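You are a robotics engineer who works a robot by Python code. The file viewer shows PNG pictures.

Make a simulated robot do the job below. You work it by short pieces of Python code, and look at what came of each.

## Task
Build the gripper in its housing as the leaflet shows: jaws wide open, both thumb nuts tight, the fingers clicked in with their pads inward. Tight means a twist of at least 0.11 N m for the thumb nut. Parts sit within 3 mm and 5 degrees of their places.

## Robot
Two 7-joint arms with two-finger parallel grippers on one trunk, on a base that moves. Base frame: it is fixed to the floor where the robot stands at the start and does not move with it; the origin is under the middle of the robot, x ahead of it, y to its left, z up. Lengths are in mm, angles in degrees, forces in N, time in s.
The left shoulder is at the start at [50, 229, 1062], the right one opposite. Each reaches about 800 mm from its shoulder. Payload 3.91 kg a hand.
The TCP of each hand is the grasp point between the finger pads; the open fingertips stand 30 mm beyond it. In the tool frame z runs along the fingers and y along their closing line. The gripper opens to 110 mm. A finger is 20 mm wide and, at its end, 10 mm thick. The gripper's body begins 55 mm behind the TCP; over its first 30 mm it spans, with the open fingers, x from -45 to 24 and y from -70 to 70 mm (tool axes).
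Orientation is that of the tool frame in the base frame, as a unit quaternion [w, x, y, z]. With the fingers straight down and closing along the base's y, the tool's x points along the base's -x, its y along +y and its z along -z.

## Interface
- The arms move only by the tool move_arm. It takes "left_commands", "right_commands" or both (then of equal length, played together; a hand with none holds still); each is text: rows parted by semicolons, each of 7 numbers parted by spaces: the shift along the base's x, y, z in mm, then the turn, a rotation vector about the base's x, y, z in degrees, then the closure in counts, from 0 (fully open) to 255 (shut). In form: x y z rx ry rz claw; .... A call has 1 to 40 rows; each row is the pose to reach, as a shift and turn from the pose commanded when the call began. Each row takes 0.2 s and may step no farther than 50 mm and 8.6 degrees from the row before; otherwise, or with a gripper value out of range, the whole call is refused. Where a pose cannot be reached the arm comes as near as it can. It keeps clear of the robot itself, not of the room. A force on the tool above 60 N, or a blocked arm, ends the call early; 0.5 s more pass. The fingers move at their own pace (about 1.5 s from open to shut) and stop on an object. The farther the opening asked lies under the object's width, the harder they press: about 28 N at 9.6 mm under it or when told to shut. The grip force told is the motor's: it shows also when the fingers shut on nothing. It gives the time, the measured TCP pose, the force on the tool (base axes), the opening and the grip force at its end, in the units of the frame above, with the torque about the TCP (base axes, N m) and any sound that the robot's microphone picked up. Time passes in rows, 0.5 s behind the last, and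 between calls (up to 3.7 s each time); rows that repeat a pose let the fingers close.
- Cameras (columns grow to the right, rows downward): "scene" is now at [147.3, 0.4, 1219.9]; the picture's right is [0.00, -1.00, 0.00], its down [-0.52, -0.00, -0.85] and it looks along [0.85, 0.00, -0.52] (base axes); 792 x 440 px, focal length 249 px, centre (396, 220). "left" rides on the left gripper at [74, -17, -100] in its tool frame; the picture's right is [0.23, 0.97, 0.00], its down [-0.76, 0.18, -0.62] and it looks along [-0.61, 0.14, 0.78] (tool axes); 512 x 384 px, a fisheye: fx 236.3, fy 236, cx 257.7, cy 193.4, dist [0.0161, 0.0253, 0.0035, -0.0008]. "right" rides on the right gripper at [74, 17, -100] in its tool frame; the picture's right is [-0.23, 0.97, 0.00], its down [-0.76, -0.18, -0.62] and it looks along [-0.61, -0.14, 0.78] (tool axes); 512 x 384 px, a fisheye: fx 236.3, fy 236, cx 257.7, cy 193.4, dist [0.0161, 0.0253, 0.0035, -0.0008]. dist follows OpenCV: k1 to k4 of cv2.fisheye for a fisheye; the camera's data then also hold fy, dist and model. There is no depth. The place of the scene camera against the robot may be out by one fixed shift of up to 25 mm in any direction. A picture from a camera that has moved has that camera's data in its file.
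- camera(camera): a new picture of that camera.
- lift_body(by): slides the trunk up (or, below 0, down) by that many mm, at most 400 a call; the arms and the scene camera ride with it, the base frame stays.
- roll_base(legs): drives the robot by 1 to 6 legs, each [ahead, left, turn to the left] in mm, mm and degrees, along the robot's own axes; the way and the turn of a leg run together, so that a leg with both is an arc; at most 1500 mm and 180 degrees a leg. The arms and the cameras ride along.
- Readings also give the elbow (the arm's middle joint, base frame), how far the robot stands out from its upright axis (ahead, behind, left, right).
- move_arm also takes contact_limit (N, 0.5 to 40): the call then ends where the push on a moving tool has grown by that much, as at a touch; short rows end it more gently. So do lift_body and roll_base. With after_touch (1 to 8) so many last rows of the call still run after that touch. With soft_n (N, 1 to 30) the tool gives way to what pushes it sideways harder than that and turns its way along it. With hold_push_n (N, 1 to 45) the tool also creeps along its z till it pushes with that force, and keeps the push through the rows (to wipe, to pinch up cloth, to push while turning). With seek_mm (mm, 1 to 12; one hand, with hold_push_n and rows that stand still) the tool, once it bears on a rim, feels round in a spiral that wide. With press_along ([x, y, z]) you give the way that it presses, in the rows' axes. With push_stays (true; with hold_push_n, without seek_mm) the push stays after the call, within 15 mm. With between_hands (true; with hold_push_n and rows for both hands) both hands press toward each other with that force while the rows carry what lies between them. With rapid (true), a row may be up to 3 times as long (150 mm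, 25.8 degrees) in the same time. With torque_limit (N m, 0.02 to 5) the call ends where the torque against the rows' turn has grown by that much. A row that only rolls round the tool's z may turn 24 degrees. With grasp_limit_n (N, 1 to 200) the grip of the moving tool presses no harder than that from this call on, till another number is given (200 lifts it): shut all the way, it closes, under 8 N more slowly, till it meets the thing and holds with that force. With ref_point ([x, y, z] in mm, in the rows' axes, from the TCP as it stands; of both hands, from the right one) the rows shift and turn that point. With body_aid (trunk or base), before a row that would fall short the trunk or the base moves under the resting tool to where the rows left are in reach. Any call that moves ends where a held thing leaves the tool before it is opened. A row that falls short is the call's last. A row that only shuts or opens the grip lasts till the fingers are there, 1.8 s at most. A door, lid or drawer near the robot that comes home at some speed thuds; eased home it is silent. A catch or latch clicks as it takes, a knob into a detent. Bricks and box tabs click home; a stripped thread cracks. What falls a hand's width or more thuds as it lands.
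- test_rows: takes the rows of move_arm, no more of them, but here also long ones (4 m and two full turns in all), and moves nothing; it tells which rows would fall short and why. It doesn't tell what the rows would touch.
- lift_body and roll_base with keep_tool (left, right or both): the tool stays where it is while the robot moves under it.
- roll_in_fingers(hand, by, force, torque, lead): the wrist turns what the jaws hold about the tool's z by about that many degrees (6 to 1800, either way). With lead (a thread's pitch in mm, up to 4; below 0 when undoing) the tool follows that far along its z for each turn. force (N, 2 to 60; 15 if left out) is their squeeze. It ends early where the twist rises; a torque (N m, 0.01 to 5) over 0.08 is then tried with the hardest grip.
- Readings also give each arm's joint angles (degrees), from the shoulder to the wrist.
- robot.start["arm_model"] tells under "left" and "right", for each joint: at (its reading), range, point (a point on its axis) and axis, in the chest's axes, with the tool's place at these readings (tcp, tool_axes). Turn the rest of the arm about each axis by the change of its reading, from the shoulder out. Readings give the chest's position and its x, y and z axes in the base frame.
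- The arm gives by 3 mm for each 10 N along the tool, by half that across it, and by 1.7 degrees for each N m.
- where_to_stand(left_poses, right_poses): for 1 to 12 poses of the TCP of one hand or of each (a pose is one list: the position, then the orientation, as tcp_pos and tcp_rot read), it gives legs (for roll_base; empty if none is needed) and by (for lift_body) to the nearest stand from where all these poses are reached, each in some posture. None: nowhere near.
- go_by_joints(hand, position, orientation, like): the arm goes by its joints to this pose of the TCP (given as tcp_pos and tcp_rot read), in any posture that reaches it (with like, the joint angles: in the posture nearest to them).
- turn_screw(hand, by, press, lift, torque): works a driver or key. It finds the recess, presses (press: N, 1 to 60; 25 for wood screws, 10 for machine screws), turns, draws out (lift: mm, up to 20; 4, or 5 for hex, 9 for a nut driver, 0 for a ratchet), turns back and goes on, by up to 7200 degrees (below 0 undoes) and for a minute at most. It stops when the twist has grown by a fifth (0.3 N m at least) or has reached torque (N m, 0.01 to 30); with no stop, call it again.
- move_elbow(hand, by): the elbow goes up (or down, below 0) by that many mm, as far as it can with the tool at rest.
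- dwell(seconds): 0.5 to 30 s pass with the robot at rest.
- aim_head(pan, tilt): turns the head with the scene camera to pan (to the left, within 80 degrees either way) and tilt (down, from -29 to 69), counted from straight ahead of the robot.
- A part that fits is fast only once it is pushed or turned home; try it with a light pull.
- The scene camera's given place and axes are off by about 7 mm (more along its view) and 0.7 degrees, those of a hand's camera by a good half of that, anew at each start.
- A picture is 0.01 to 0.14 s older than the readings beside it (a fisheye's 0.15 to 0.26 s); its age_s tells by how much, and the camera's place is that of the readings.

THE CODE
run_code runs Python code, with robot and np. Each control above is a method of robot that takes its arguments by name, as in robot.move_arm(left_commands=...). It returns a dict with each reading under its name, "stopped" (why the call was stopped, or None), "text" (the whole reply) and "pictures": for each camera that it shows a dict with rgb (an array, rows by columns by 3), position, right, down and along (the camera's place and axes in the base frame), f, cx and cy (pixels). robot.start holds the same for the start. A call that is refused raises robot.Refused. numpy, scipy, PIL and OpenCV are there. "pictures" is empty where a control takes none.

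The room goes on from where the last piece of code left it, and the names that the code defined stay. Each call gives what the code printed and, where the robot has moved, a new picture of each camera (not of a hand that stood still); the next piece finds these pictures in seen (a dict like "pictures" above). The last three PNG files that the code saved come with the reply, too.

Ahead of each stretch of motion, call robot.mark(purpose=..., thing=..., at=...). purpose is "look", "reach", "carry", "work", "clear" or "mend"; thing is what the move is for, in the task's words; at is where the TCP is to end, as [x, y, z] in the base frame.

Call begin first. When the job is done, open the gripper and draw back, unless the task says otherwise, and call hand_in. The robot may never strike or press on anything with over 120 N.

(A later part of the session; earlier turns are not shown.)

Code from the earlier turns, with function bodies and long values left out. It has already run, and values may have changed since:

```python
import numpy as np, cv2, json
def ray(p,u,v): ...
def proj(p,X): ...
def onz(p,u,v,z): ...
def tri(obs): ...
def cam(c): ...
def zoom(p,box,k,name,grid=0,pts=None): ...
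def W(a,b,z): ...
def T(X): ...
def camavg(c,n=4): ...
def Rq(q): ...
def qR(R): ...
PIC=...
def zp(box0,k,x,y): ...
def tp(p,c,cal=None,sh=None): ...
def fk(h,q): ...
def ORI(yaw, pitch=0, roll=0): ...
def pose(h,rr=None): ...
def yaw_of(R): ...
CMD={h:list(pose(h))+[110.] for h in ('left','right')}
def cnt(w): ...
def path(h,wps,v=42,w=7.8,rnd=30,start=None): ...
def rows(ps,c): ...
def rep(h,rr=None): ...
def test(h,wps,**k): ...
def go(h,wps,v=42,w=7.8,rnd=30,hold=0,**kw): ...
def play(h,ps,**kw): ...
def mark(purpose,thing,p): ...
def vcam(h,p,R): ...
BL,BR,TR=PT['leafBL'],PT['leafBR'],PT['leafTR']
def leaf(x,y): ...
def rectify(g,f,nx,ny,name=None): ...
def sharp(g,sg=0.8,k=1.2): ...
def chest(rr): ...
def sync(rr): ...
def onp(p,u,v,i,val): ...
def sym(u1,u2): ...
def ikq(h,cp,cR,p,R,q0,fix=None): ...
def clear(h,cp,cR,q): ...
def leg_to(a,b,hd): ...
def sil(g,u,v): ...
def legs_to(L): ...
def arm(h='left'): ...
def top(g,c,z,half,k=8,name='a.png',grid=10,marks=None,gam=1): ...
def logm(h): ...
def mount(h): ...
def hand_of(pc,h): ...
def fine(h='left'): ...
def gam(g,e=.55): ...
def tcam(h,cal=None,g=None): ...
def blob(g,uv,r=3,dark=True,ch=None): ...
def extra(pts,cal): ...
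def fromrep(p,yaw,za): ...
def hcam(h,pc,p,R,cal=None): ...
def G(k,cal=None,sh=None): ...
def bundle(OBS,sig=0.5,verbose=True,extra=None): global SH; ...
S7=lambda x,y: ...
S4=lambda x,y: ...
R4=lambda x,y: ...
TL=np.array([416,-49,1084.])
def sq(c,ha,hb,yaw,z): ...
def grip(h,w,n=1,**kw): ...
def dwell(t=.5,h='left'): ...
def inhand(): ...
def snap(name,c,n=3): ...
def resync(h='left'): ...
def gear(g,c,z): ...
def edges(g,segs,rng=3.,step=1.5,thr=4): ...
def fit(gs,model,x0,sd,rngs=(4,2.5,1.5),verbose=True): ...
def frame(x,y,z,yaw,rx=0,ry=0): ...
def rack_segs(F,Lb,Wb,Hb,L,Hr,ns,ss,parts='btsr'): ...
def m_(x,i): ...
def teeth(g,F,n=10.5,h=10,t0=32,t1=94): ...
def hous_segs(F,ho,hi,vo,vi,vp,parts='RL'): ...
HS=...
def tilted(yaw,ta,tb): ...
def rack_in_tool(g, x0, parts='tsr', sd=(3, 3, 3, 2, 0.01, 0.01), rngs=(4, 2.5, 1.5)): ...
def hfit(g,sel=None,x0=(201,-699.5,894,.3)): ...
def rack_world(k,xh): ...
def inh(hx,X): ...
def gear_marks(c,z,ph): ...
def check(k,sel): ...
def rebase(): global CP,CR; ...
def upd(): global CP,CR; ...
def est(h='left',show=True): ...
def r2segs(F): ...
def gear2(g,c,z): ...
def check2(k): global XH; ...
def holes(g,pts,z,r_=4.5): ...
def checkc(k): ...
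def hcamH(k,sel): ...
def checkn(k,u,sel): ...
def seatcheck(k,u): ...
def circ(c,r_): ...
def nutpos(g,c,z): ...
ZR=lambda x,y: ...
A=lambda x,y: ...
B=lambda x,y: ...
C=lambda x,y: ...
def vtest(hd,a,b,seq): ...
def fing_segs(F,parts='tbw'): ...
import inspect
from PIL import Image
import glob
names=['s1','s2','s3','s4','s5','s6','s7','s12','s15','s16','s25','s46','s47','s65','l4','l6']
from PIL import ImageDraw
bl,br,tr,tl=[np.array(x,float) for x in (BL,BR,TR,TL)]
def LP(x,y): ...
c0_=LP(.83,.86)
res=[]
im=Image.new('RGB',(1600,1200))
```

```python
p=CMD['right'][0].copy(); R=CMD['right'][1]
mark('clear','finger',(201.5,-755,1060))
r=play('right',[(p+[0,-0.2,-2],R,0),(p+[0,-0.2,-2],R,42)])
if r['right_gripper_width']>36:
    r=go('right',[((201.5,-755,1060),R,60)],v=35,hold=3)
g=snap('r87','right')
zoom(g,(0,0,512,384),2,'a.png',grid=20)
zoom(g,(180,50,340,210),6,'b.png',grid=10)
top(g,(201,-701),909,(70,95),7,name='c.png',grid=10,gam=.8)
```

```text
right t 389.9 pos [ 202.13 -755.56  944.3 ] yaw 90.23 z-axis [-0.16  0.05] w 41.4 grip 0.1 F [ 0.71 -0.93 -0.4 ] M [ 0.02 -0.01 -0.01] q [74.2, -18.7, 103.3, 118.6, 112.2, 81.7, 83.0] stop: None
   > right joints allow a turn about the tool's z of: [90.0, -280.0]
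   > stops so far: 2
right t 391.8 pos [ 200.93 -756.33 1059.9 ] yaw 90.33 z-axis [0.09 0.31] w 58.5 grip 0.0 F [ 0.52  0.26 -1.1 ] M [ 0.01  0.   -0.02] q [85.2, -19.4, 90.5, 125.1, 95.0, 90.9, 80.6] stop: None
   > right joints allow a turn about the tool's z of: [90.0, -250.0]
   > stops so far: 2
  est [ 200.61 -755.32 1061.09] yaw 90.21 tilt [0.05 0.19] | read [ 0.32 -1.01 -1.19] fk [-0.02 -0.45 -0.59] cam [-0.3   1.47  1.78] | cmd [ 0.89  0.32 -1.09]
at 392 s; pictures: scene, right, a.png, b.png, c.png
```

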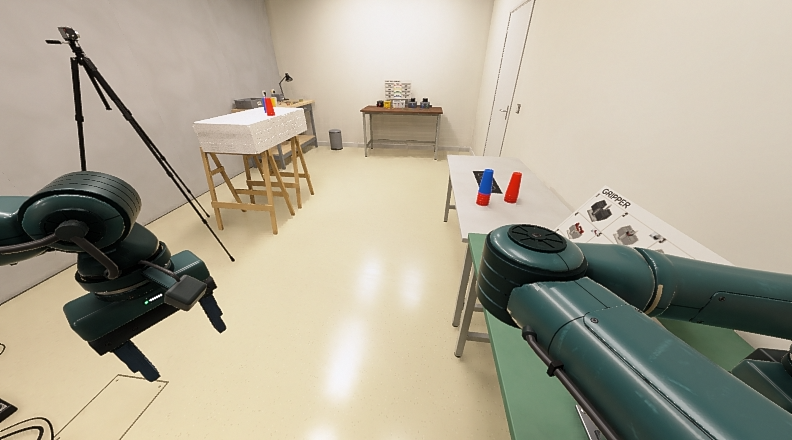

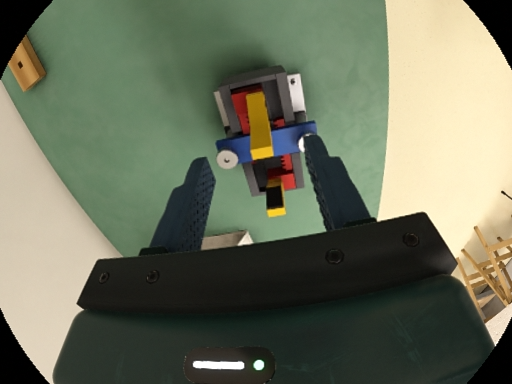

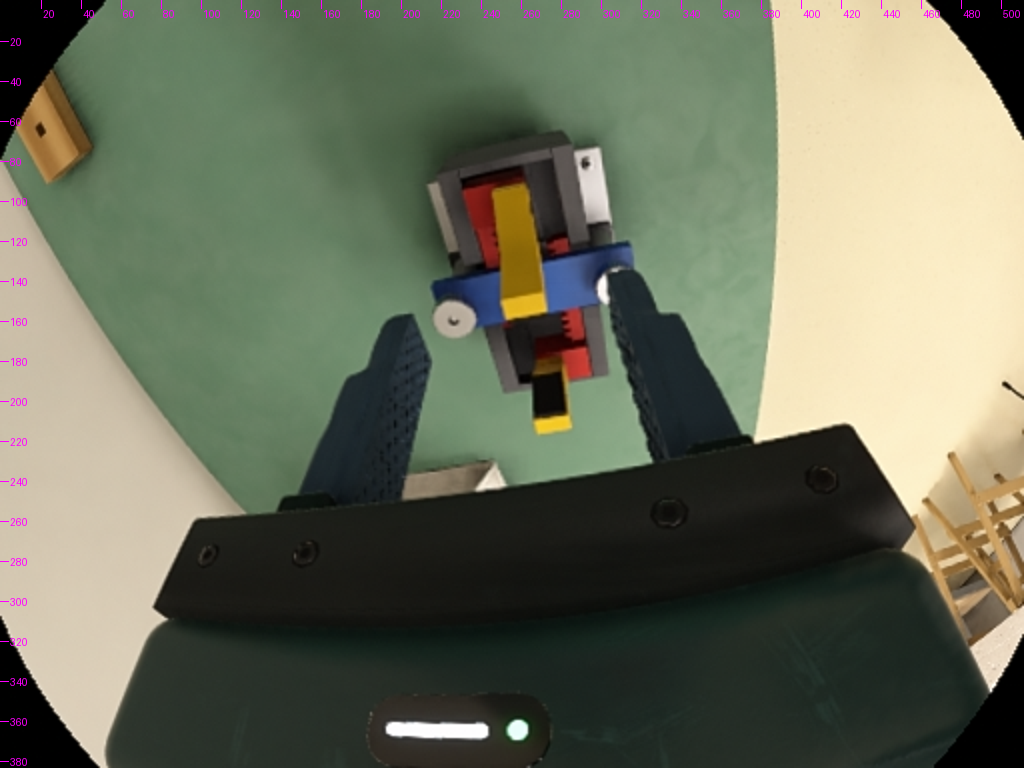

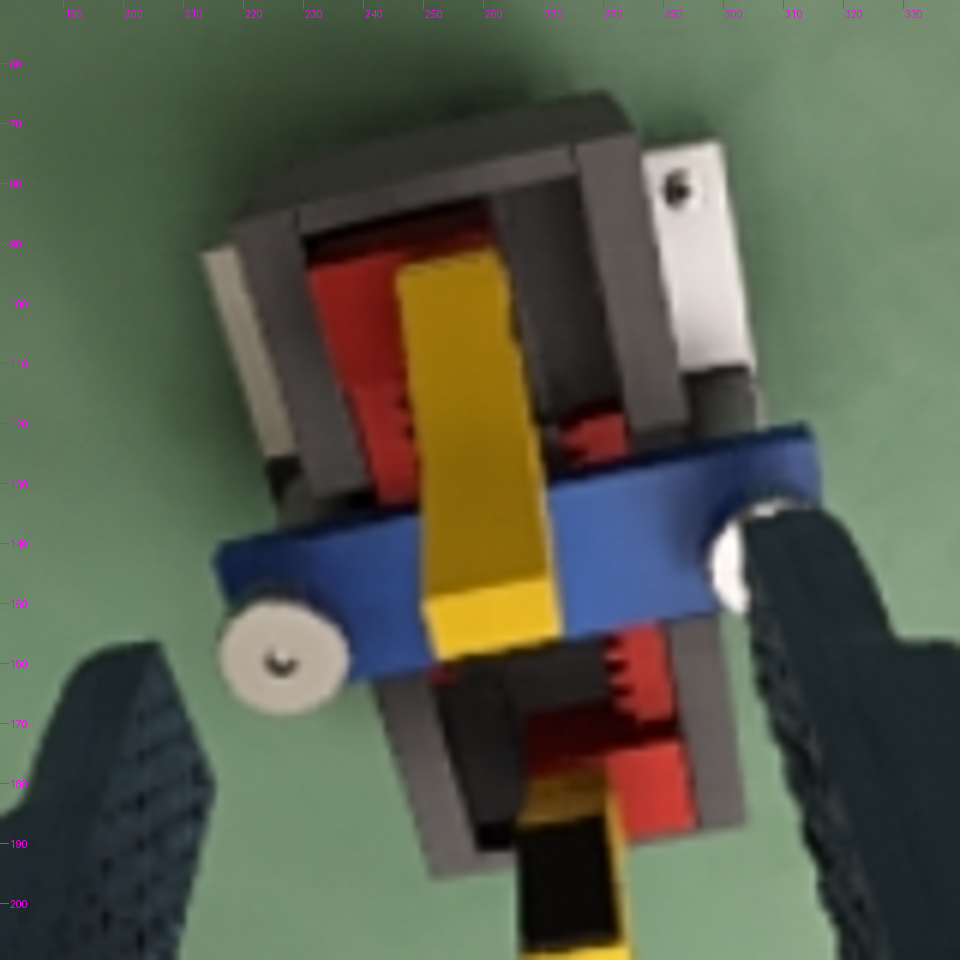

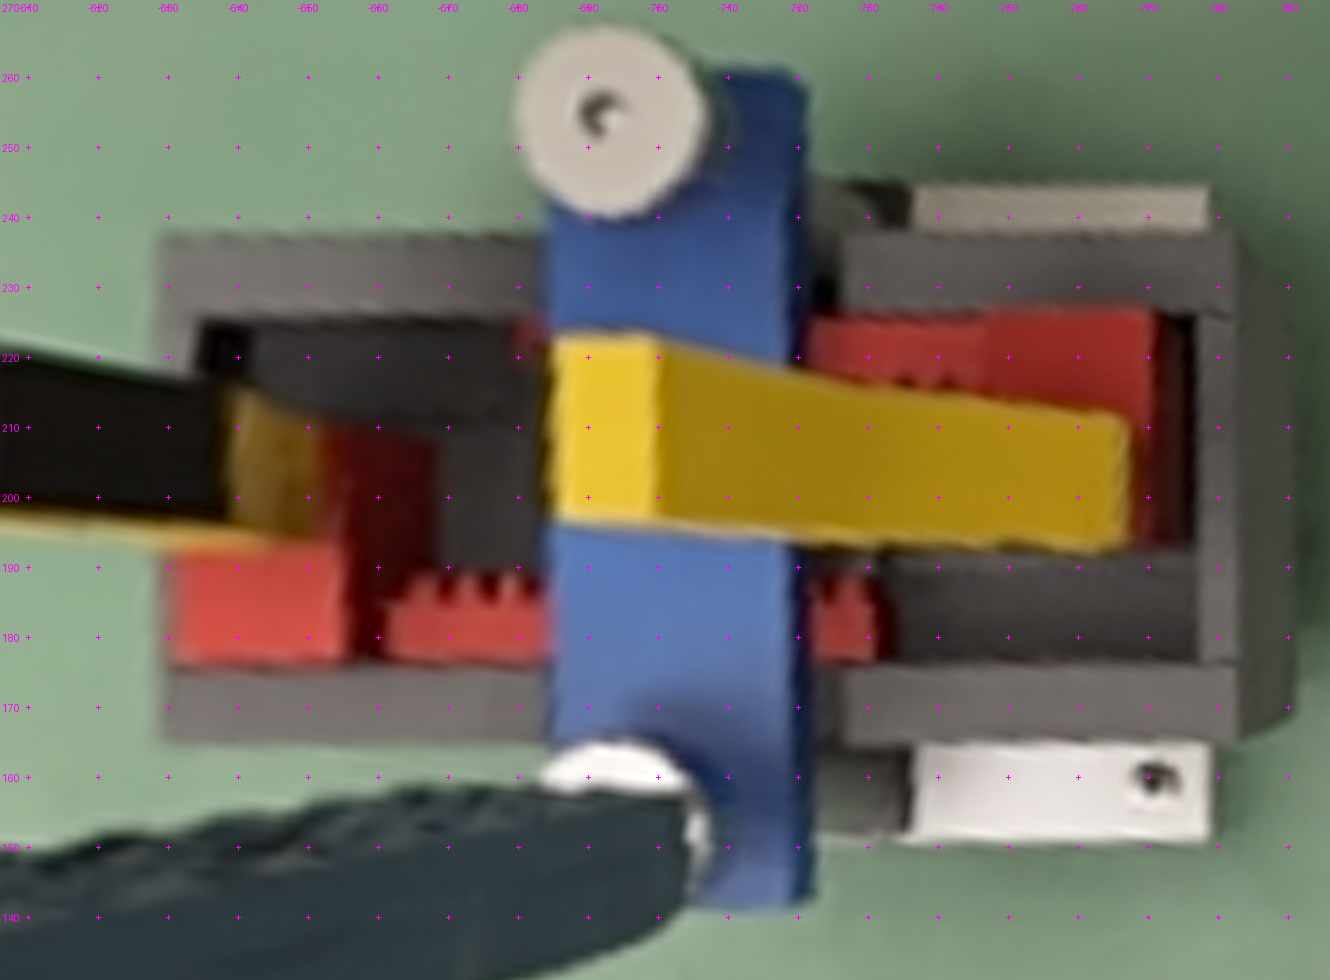

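```python
wps=[((290,-900,1140),CMD['right'][1],80)]
test('right',wps)
```

```text
7 every row is in reach
at 392 s; pictures: scene
```

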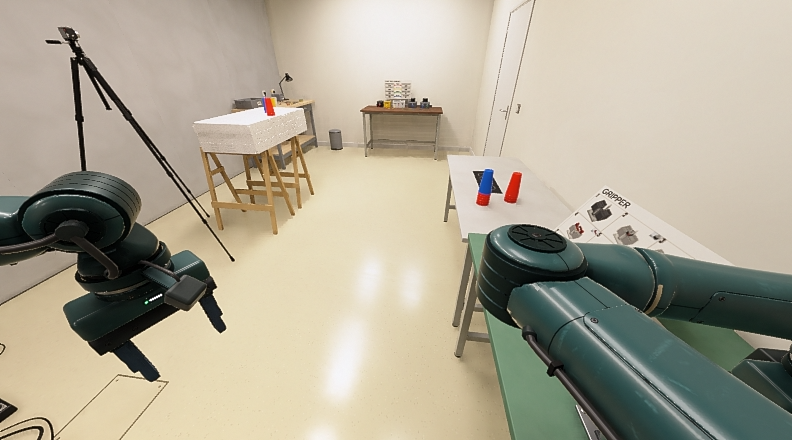

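```python
wps=[((330,-900,1130),CMD['right'][1],80)]
test('right',wps)
mark('clear','gripper',(330,-900,1130))
r=go('right',wps)
g=snap('r88','right'); gs=snap('s88','scene')
zoom(g,(0,0,512,384),2,'a.png')
zoom(gs,(540,330,740,440),6,'b.png')
u=proj(g,np.array([201,-701,920.])); print(u)
b0=(int(u[0]-60),int(u[1]-60),int(u[0]+60),int(u[1]+60)); zoom(g,b0,8,'c.png')
```

```text
7 every row is in reach
right t 393.7 pos [ 331.23 -900.26 1129.  ] yaw 90.23 z-axis [-0.1  -0.06] w 78.7 grip 0.1 F [ 0.17 -0.11  0.  ] M [-0.02 -0.01  0.02] q [92.3, 17.5, 81.2, 120.7, 83.8, 95.9, 47.5] stop: None
   > right joints allow a turn about the tool's z of: [120.0, -220.0]
   > stops so far: 2
  est [ 330.86 -899.11 1129.94] yaw 90.22 tilt [-0.16 -0.06] | read [ 0.37 -1.15 -0.94] fk [ 0.08 -0.94  0.09] cam [-0.45  2.09  0.84] | cmd [-0.86 -0.89  0.06]
[354.49 190.51]
at 394 s; pictures: scene, right, a.png, b.png, c.png
```

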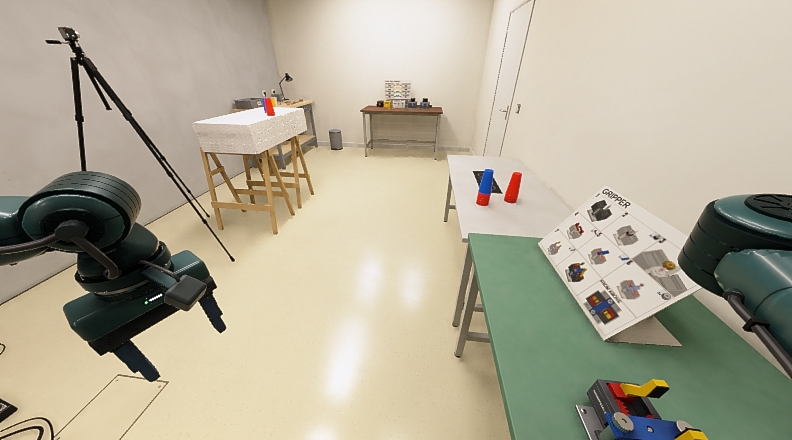

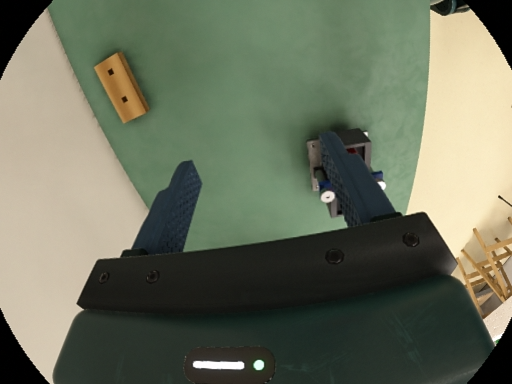

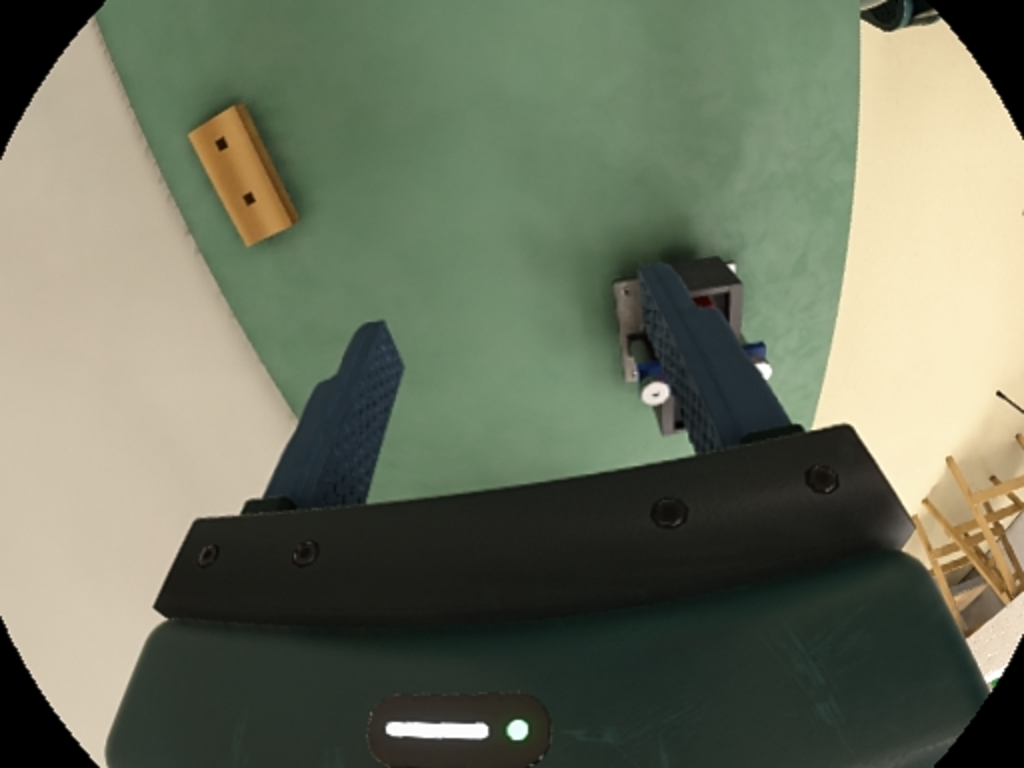

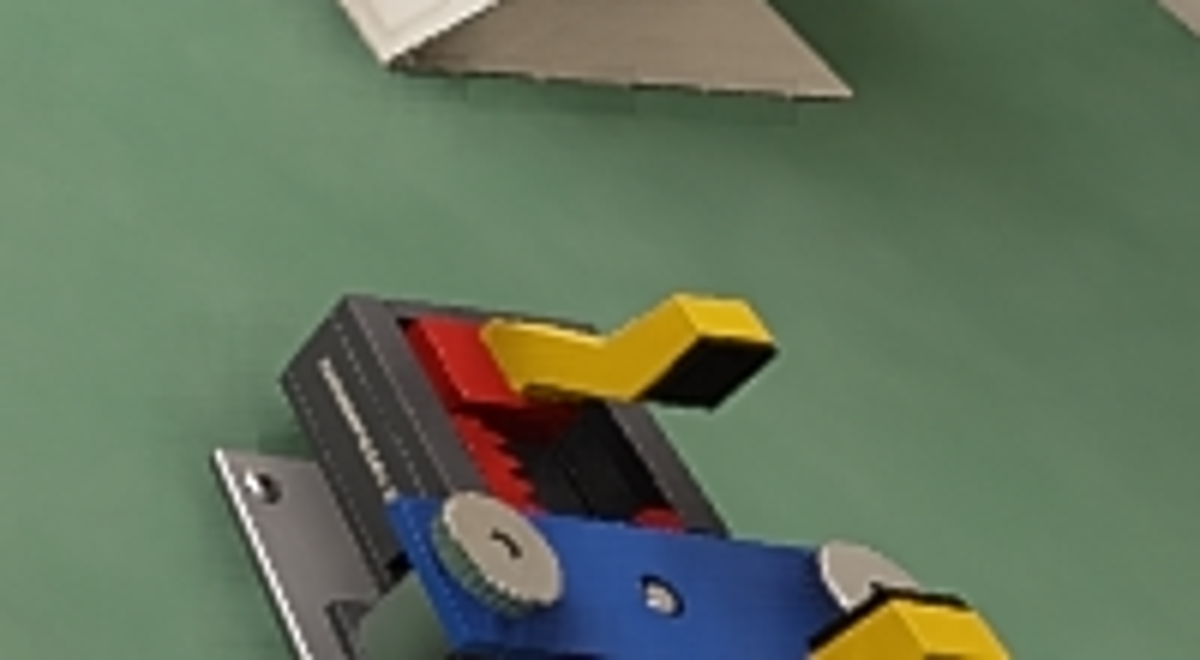

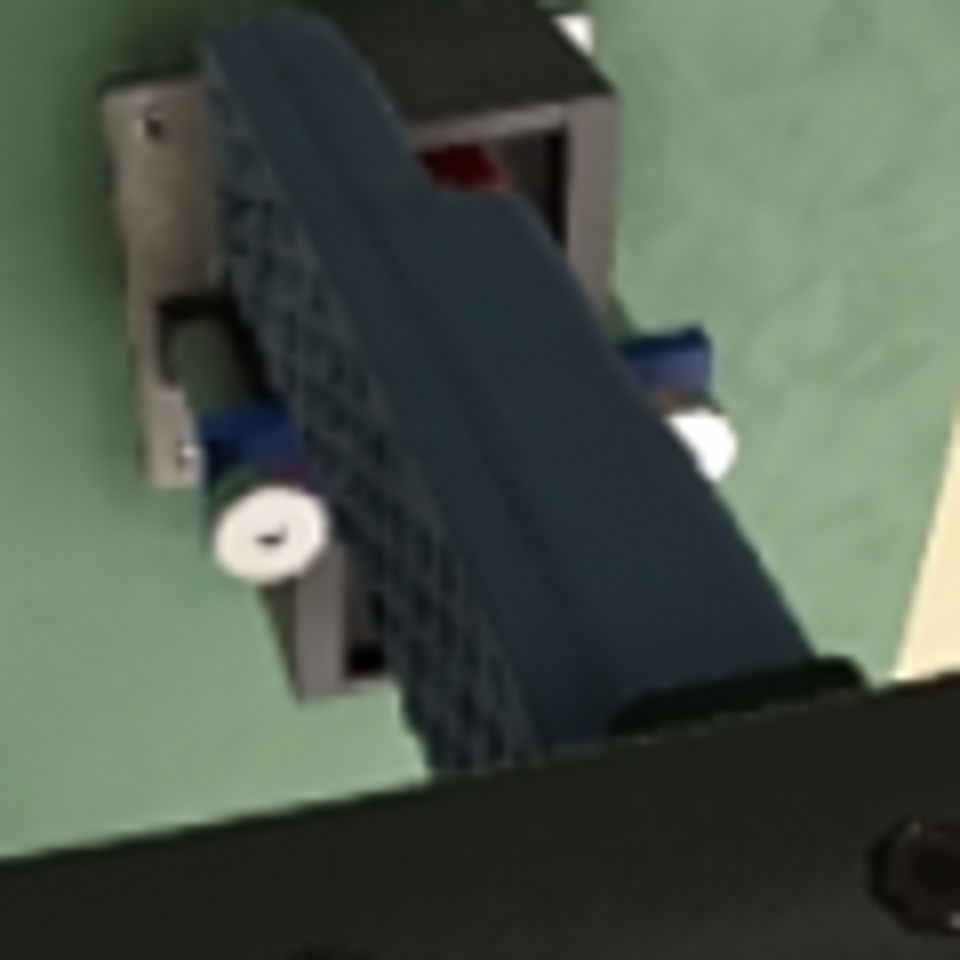

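Request:
hand_in()

```text
Handed in.
```

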